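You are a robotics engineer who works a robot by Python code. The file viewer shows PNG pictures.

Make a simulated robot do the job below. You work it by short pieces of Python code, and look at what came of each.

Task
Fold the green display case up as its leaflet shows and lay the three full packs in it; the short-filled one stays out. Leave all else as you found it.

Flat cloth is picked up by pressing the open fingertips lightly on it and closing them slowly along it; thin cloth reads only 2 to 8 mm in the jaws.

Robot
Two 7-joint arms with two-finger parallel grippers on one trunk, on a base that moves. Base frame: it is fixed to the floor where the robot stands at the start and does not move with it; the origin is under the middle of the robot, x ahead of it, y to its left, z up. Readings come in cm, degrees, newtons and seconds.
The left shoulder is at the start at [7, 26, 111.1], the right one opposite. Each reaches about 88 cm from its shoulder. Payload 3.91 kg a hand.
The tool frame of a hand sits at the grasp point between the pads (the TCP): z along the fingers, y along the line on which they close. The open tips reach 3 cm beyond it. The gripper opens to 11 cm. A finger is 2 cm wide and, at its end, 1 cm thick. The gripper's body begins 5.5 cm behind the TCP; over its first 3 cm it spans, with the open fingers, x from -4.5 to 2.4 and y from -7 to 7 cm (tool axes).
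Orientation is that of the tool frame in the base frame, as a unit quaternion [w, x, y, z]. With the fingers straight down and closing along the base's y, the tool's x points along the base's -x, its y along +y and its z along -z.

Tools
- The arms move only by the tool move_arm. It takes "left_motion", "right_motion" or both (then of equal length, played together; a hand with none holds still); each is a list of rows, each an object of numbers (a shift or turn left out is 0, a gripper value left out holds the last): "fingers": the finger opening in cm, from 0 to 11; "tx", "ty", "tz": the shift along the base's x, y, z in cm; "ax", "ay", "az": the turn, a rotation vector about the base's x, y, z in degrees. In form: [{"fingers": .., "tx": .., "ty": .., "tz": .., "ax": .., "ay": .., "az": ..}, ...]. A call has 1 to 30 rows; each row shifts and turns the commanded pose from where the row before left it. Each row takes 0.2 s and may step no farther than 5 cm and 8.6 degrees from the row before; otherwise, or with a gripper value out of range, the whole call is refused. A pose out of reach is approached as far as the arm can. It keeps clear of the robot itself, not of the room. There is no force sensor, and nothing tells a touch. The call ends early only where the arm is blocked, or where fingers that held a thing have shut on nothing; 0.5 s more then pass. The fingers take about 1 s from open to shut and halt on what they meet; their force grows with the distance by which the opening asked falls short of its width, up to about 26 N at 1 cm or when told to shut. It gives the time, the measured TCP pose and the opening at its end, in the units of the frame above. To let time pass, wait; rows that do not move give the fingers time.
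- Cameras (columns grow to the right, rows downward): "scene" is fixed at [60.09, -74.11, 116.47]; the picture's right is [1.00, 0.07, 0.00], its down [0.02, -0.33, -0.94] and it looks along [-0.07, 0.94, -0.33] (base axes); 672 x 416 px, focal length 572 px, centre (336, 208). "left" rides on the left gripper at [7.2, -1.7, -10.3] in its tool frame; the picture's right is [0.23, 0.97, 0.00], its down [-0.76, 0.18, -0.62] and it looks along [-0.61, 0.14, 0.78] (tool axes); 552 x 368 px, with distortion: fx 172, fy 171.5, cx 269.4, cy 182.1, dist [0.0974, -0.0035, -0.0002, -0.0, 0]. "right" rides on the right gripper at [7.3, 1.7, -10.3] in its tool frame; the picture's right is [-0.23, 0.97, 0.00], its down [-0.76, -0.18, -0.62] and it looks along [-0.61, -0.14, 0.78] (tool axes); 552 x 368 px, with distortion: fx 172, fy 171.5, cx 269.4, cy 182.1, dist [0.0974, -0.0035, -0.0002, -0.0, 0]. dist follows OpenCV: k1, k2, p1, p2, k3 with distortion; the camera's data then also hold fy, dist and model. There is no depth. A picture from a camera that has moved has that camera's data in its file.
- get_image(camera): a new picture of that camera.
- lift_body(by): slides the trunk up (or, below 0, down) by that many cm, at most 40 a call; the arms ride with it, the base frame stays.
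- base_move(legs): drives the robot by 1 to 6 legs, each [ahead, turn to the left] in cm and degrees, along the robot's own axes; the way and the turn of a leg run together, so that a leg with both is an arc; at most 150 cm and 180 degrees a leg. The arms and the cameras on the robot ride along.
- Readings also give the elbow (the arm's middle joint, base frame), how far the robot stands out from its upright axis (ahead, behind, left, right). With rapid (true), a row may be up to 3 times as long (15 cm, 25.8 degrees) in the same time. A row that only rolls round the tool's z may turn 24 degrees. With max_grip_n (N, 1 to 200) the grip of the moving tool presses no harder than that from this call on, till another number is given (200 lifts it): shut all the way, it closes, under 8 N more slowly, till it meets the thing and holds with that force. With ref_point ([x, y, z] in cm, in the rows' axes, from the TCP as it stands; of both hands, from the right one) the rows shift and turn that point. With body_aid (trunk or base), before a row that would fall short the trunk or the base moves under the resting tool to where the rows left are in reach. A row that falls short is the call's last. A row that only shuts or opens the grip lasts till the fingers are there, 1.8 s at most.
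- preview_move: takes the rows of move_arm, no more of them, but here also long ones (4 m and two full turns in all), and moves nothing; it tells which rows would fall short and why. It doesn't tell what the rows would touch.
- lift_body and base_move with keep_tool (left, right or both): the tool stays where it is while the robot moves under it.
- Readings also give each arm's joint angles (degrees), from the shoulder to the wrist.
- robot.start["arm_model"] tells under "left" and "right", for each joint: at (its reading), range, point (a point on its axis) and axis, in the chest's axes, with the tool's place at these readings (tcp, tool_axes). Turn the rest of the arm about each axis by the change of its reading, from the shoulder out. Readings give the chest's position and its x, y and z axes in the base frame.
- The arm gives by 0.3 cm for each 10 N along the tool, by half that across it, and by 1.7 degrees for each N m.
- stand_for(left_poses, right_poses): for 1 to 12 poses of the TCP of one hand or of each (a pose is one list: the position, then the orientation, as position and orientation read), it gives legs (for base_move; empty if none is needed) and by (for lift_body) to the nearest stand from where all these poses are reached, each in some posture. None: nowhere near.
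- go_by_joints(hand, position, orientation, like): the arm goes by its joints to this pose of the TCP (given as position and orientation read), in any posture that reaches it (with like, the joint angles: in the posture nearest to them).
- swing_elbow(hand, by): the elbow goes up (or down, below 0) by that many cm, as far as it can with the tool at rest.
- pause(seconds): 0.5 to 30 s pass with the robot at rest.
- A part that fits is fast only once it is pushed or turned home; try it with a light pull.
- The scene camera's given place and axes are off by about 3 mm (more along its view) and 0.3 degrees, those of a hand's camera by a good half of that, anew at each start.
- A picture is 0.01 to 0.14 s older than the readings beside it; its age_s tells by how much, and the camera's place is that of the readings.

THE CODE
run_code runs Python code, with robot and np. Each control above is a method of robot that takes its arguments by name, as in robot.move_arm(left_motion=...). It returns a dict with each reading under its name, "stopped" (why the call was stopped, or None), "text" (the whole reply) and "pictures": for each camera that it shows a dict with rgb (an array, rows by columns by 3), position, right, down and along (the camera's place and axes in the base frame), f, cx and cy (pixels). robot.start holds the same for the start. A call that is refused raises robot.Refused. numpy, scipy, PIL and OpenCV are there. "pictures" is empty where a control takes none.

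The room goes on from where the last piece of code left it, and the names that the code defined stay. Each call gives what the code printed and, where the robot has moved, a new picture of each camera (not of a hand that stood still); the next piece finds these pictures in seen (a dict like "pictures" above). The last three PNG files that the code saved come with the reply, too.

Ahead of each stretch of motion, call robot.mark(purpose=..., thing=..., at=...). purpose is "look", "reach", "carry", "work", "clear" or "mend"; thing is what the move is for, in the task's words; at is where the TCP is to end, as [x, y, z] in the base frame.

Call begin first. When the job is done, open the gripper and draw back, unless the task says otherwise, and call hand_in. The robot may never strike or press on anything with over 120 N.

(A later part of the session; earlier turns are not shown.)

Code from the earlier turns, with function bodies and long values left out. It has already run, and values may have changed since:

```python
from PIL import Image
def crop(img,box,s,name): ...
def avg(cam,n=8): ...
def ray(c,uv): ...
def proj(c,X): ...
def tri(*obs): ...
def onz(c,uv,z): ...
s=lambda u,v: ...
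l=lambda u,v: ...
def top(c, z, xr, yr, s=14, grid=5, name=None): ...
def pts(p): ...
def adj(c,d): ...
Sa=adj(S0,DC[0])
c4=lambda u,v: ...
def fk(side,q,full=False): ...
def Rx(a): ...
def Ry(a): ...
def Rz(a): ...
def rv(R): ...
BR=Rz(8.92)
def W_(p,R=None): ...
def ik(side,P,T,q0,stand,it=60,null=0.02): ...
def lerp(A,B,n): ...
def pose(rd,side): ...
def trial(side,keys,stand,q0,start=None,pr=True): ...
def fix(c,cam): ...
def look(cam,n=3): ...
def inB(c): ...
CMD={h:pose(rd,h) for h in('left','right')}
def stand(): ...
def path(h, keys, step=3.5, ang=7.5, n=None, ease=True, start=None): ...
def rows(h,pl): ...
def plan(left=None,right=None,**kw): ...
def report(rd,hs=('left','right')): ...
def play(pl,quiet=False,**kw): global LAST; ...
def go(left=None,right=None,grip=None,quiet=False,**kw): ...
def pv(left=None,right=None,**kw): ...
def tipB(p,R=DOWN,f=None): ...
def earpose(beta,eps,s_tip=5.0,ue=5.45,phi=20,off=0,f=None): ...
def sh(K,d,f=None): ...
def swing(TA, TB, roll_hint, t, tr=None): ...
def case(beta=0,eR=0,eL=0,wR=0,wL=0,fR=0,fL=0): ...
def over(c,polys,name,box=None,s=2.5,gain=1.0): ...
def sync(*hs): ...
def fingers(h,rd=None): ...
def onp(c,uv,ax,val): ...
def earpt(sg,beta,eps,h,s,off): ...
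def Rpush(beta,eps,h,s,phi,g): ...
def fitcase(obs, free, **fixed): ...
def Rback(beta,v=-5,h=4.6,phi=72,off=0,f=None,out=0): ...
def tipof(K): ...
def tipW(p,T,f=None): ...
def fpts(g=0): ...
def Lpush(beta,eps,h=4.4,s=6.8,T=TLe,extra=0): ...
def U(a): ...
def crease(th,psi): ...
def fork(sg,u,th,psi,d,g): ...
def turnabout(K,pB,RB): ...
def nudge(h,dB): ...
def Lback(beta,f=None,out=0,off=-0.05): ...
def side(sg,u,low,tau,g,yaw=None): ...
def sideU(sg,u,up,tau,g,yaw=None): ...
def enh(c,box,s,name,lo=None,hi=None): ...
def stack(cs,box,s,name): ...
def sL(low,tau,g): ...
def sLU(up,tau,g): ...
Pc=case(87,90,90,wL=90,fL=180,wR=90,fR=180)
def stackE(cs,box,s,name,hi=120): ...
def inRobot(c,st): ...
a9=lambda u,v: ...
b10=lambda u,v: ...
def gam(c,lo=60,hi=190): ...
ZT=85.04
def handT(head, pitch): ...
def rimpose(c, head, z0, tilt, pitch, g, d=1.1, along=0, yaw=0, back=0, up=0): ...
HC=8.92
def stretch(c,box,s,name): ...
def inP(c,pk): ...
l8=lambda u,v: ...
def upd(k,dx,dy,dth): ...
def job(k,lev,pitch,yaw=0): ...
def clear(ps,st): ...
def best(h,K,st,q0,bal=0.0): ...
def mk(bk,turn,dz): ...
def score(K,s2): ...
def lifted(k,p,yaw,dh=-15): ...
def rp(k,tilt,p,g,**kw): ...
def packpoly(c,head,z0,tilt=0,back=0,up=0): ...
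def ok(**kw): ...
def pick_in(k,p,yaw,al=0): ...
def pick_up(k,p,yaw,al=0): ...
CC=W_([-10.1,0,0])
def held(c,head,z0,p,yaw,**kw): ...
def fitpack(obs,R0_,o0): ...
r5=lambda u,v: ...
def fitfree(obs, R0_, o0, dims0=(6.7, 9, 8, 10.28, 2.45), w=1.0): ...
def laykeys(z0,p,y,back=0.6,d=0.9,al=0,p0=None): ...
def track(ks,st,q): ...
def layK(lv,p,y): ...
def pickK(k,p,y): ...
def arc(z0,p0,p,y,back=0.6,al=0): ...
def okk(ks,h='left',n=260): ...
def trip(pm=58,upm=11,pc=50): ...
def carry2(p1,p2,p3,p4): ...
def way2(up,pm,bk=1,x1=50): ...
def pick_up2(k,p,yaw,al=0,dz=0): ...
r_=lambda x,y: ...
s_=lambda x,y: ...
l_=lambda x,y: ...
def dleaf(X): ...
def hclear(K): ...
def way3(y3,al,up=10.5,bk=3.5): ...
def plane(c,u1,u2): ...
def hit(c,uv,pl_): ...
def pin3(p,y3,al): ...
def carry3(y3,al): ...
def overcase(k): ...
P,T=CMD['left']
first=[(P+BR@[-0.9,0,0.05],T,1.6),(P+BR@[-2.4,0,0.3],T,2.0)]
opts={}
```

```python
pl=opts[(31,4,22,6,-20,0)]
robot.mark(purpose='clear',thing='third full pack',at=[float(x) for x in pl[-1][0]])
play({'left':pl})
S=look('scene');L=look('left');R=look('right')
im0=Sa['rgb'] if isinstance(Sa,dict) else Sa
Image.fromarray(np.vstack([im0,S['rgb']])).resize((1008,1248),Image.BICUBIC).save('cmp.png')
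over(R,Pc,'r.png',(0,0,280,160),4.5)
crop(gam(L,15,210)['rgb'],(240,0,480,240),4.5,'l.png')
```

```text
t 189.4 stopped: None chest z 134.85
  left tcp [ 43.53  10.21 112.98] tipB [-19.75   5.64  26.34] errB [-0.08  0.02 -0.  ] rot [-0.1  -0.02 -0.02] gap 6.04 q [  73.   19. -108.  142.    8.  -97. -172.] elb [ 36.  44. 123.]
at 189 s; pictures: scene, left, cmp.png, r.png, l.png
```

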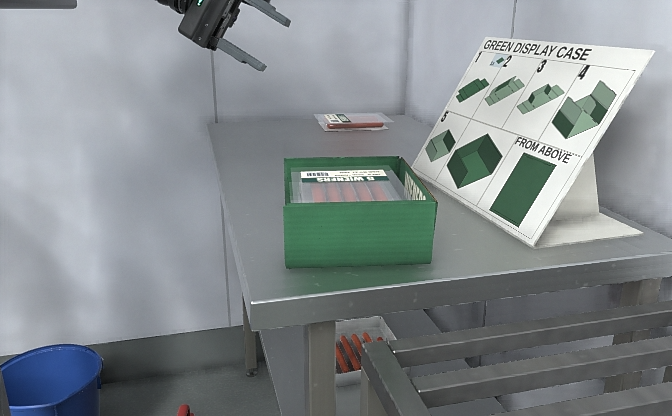

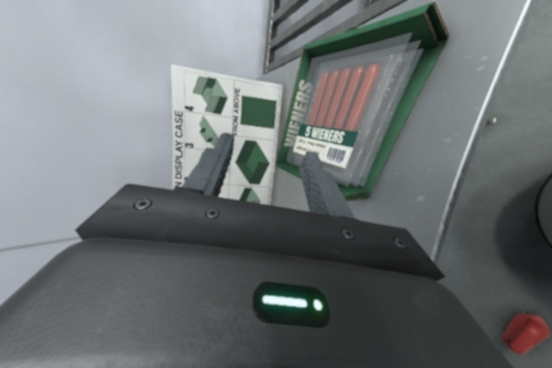

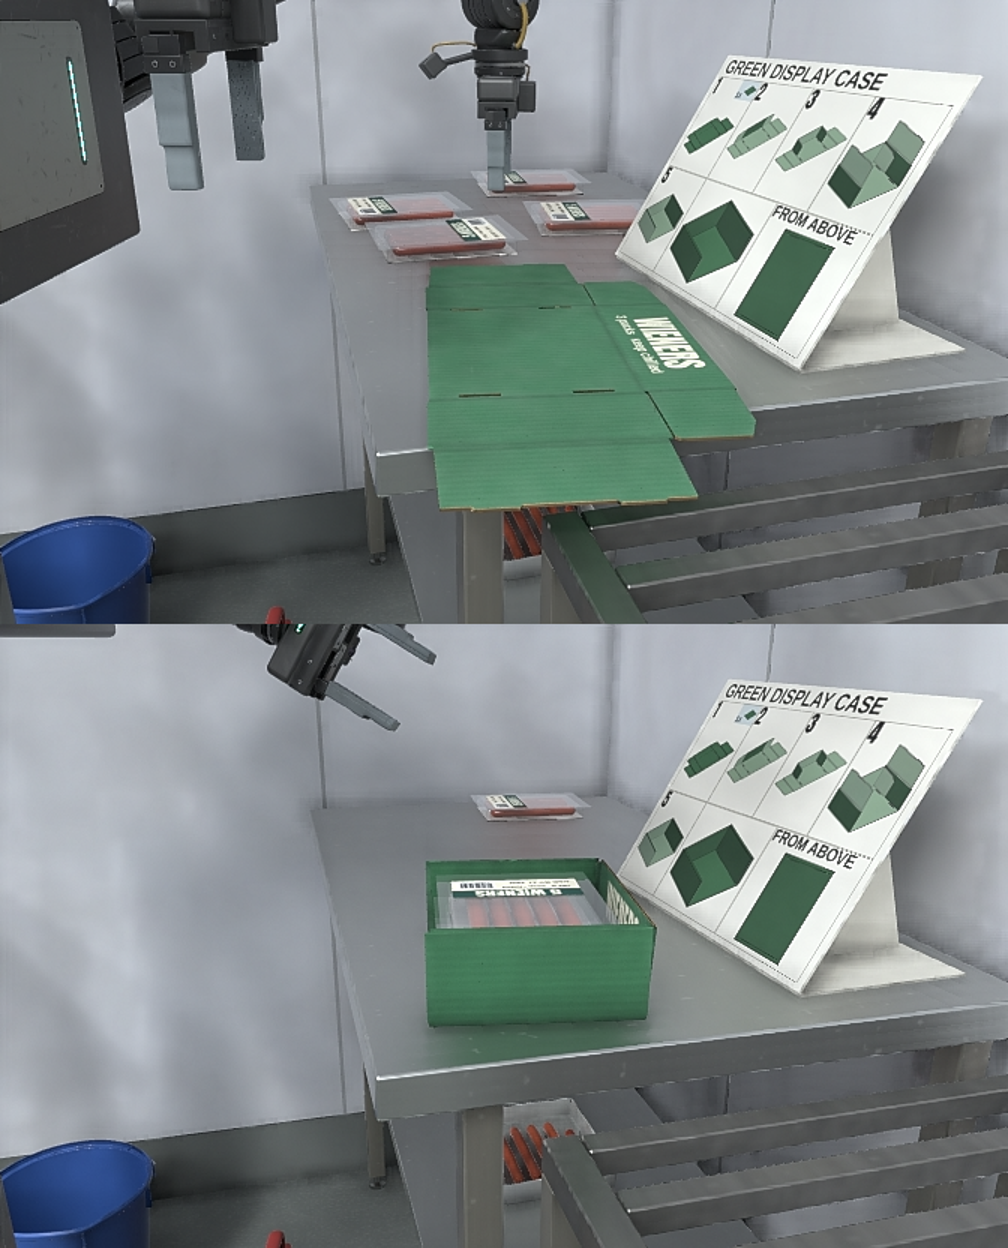

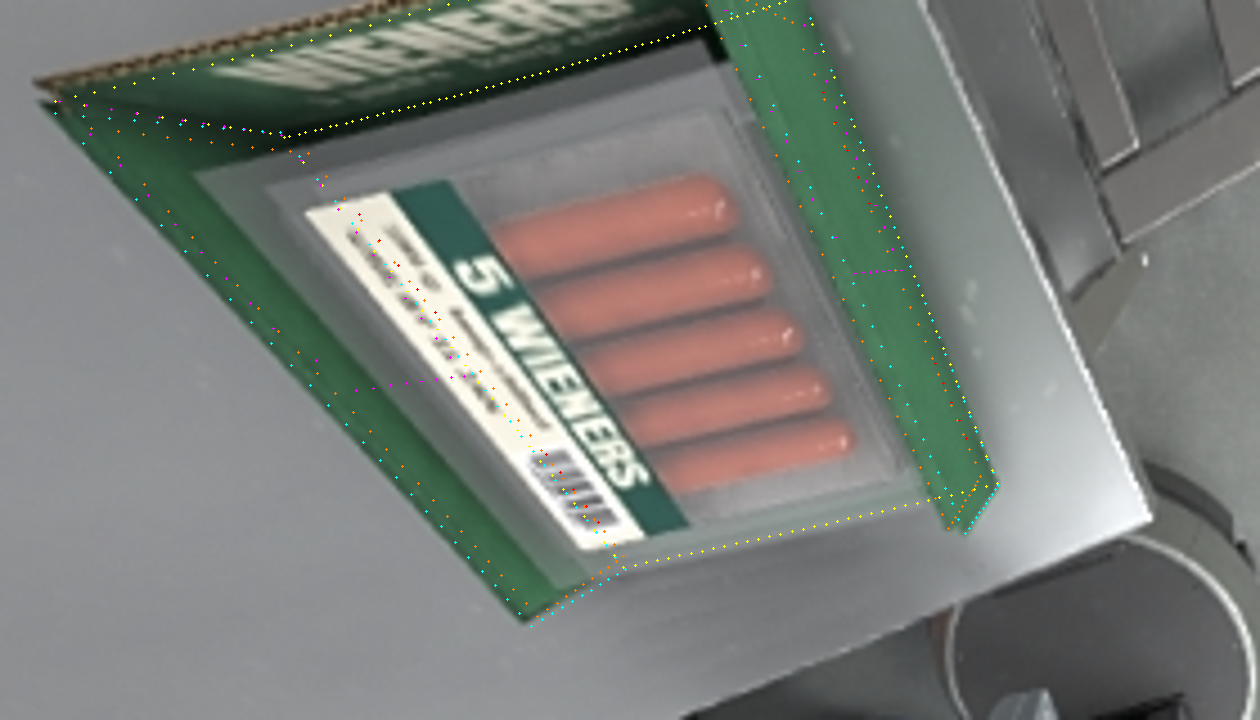

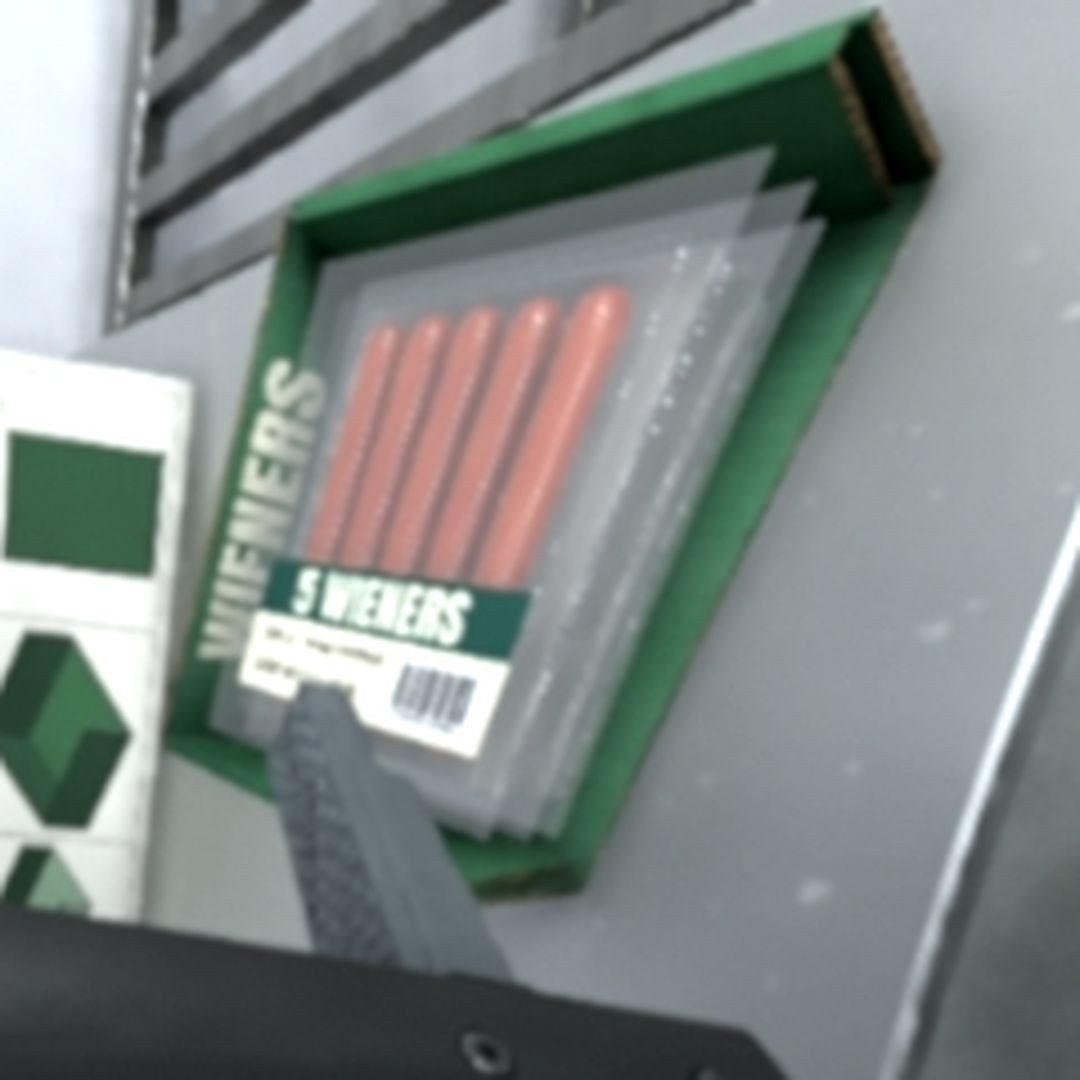

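Request:
hand_in()

```text
Handed in.
```

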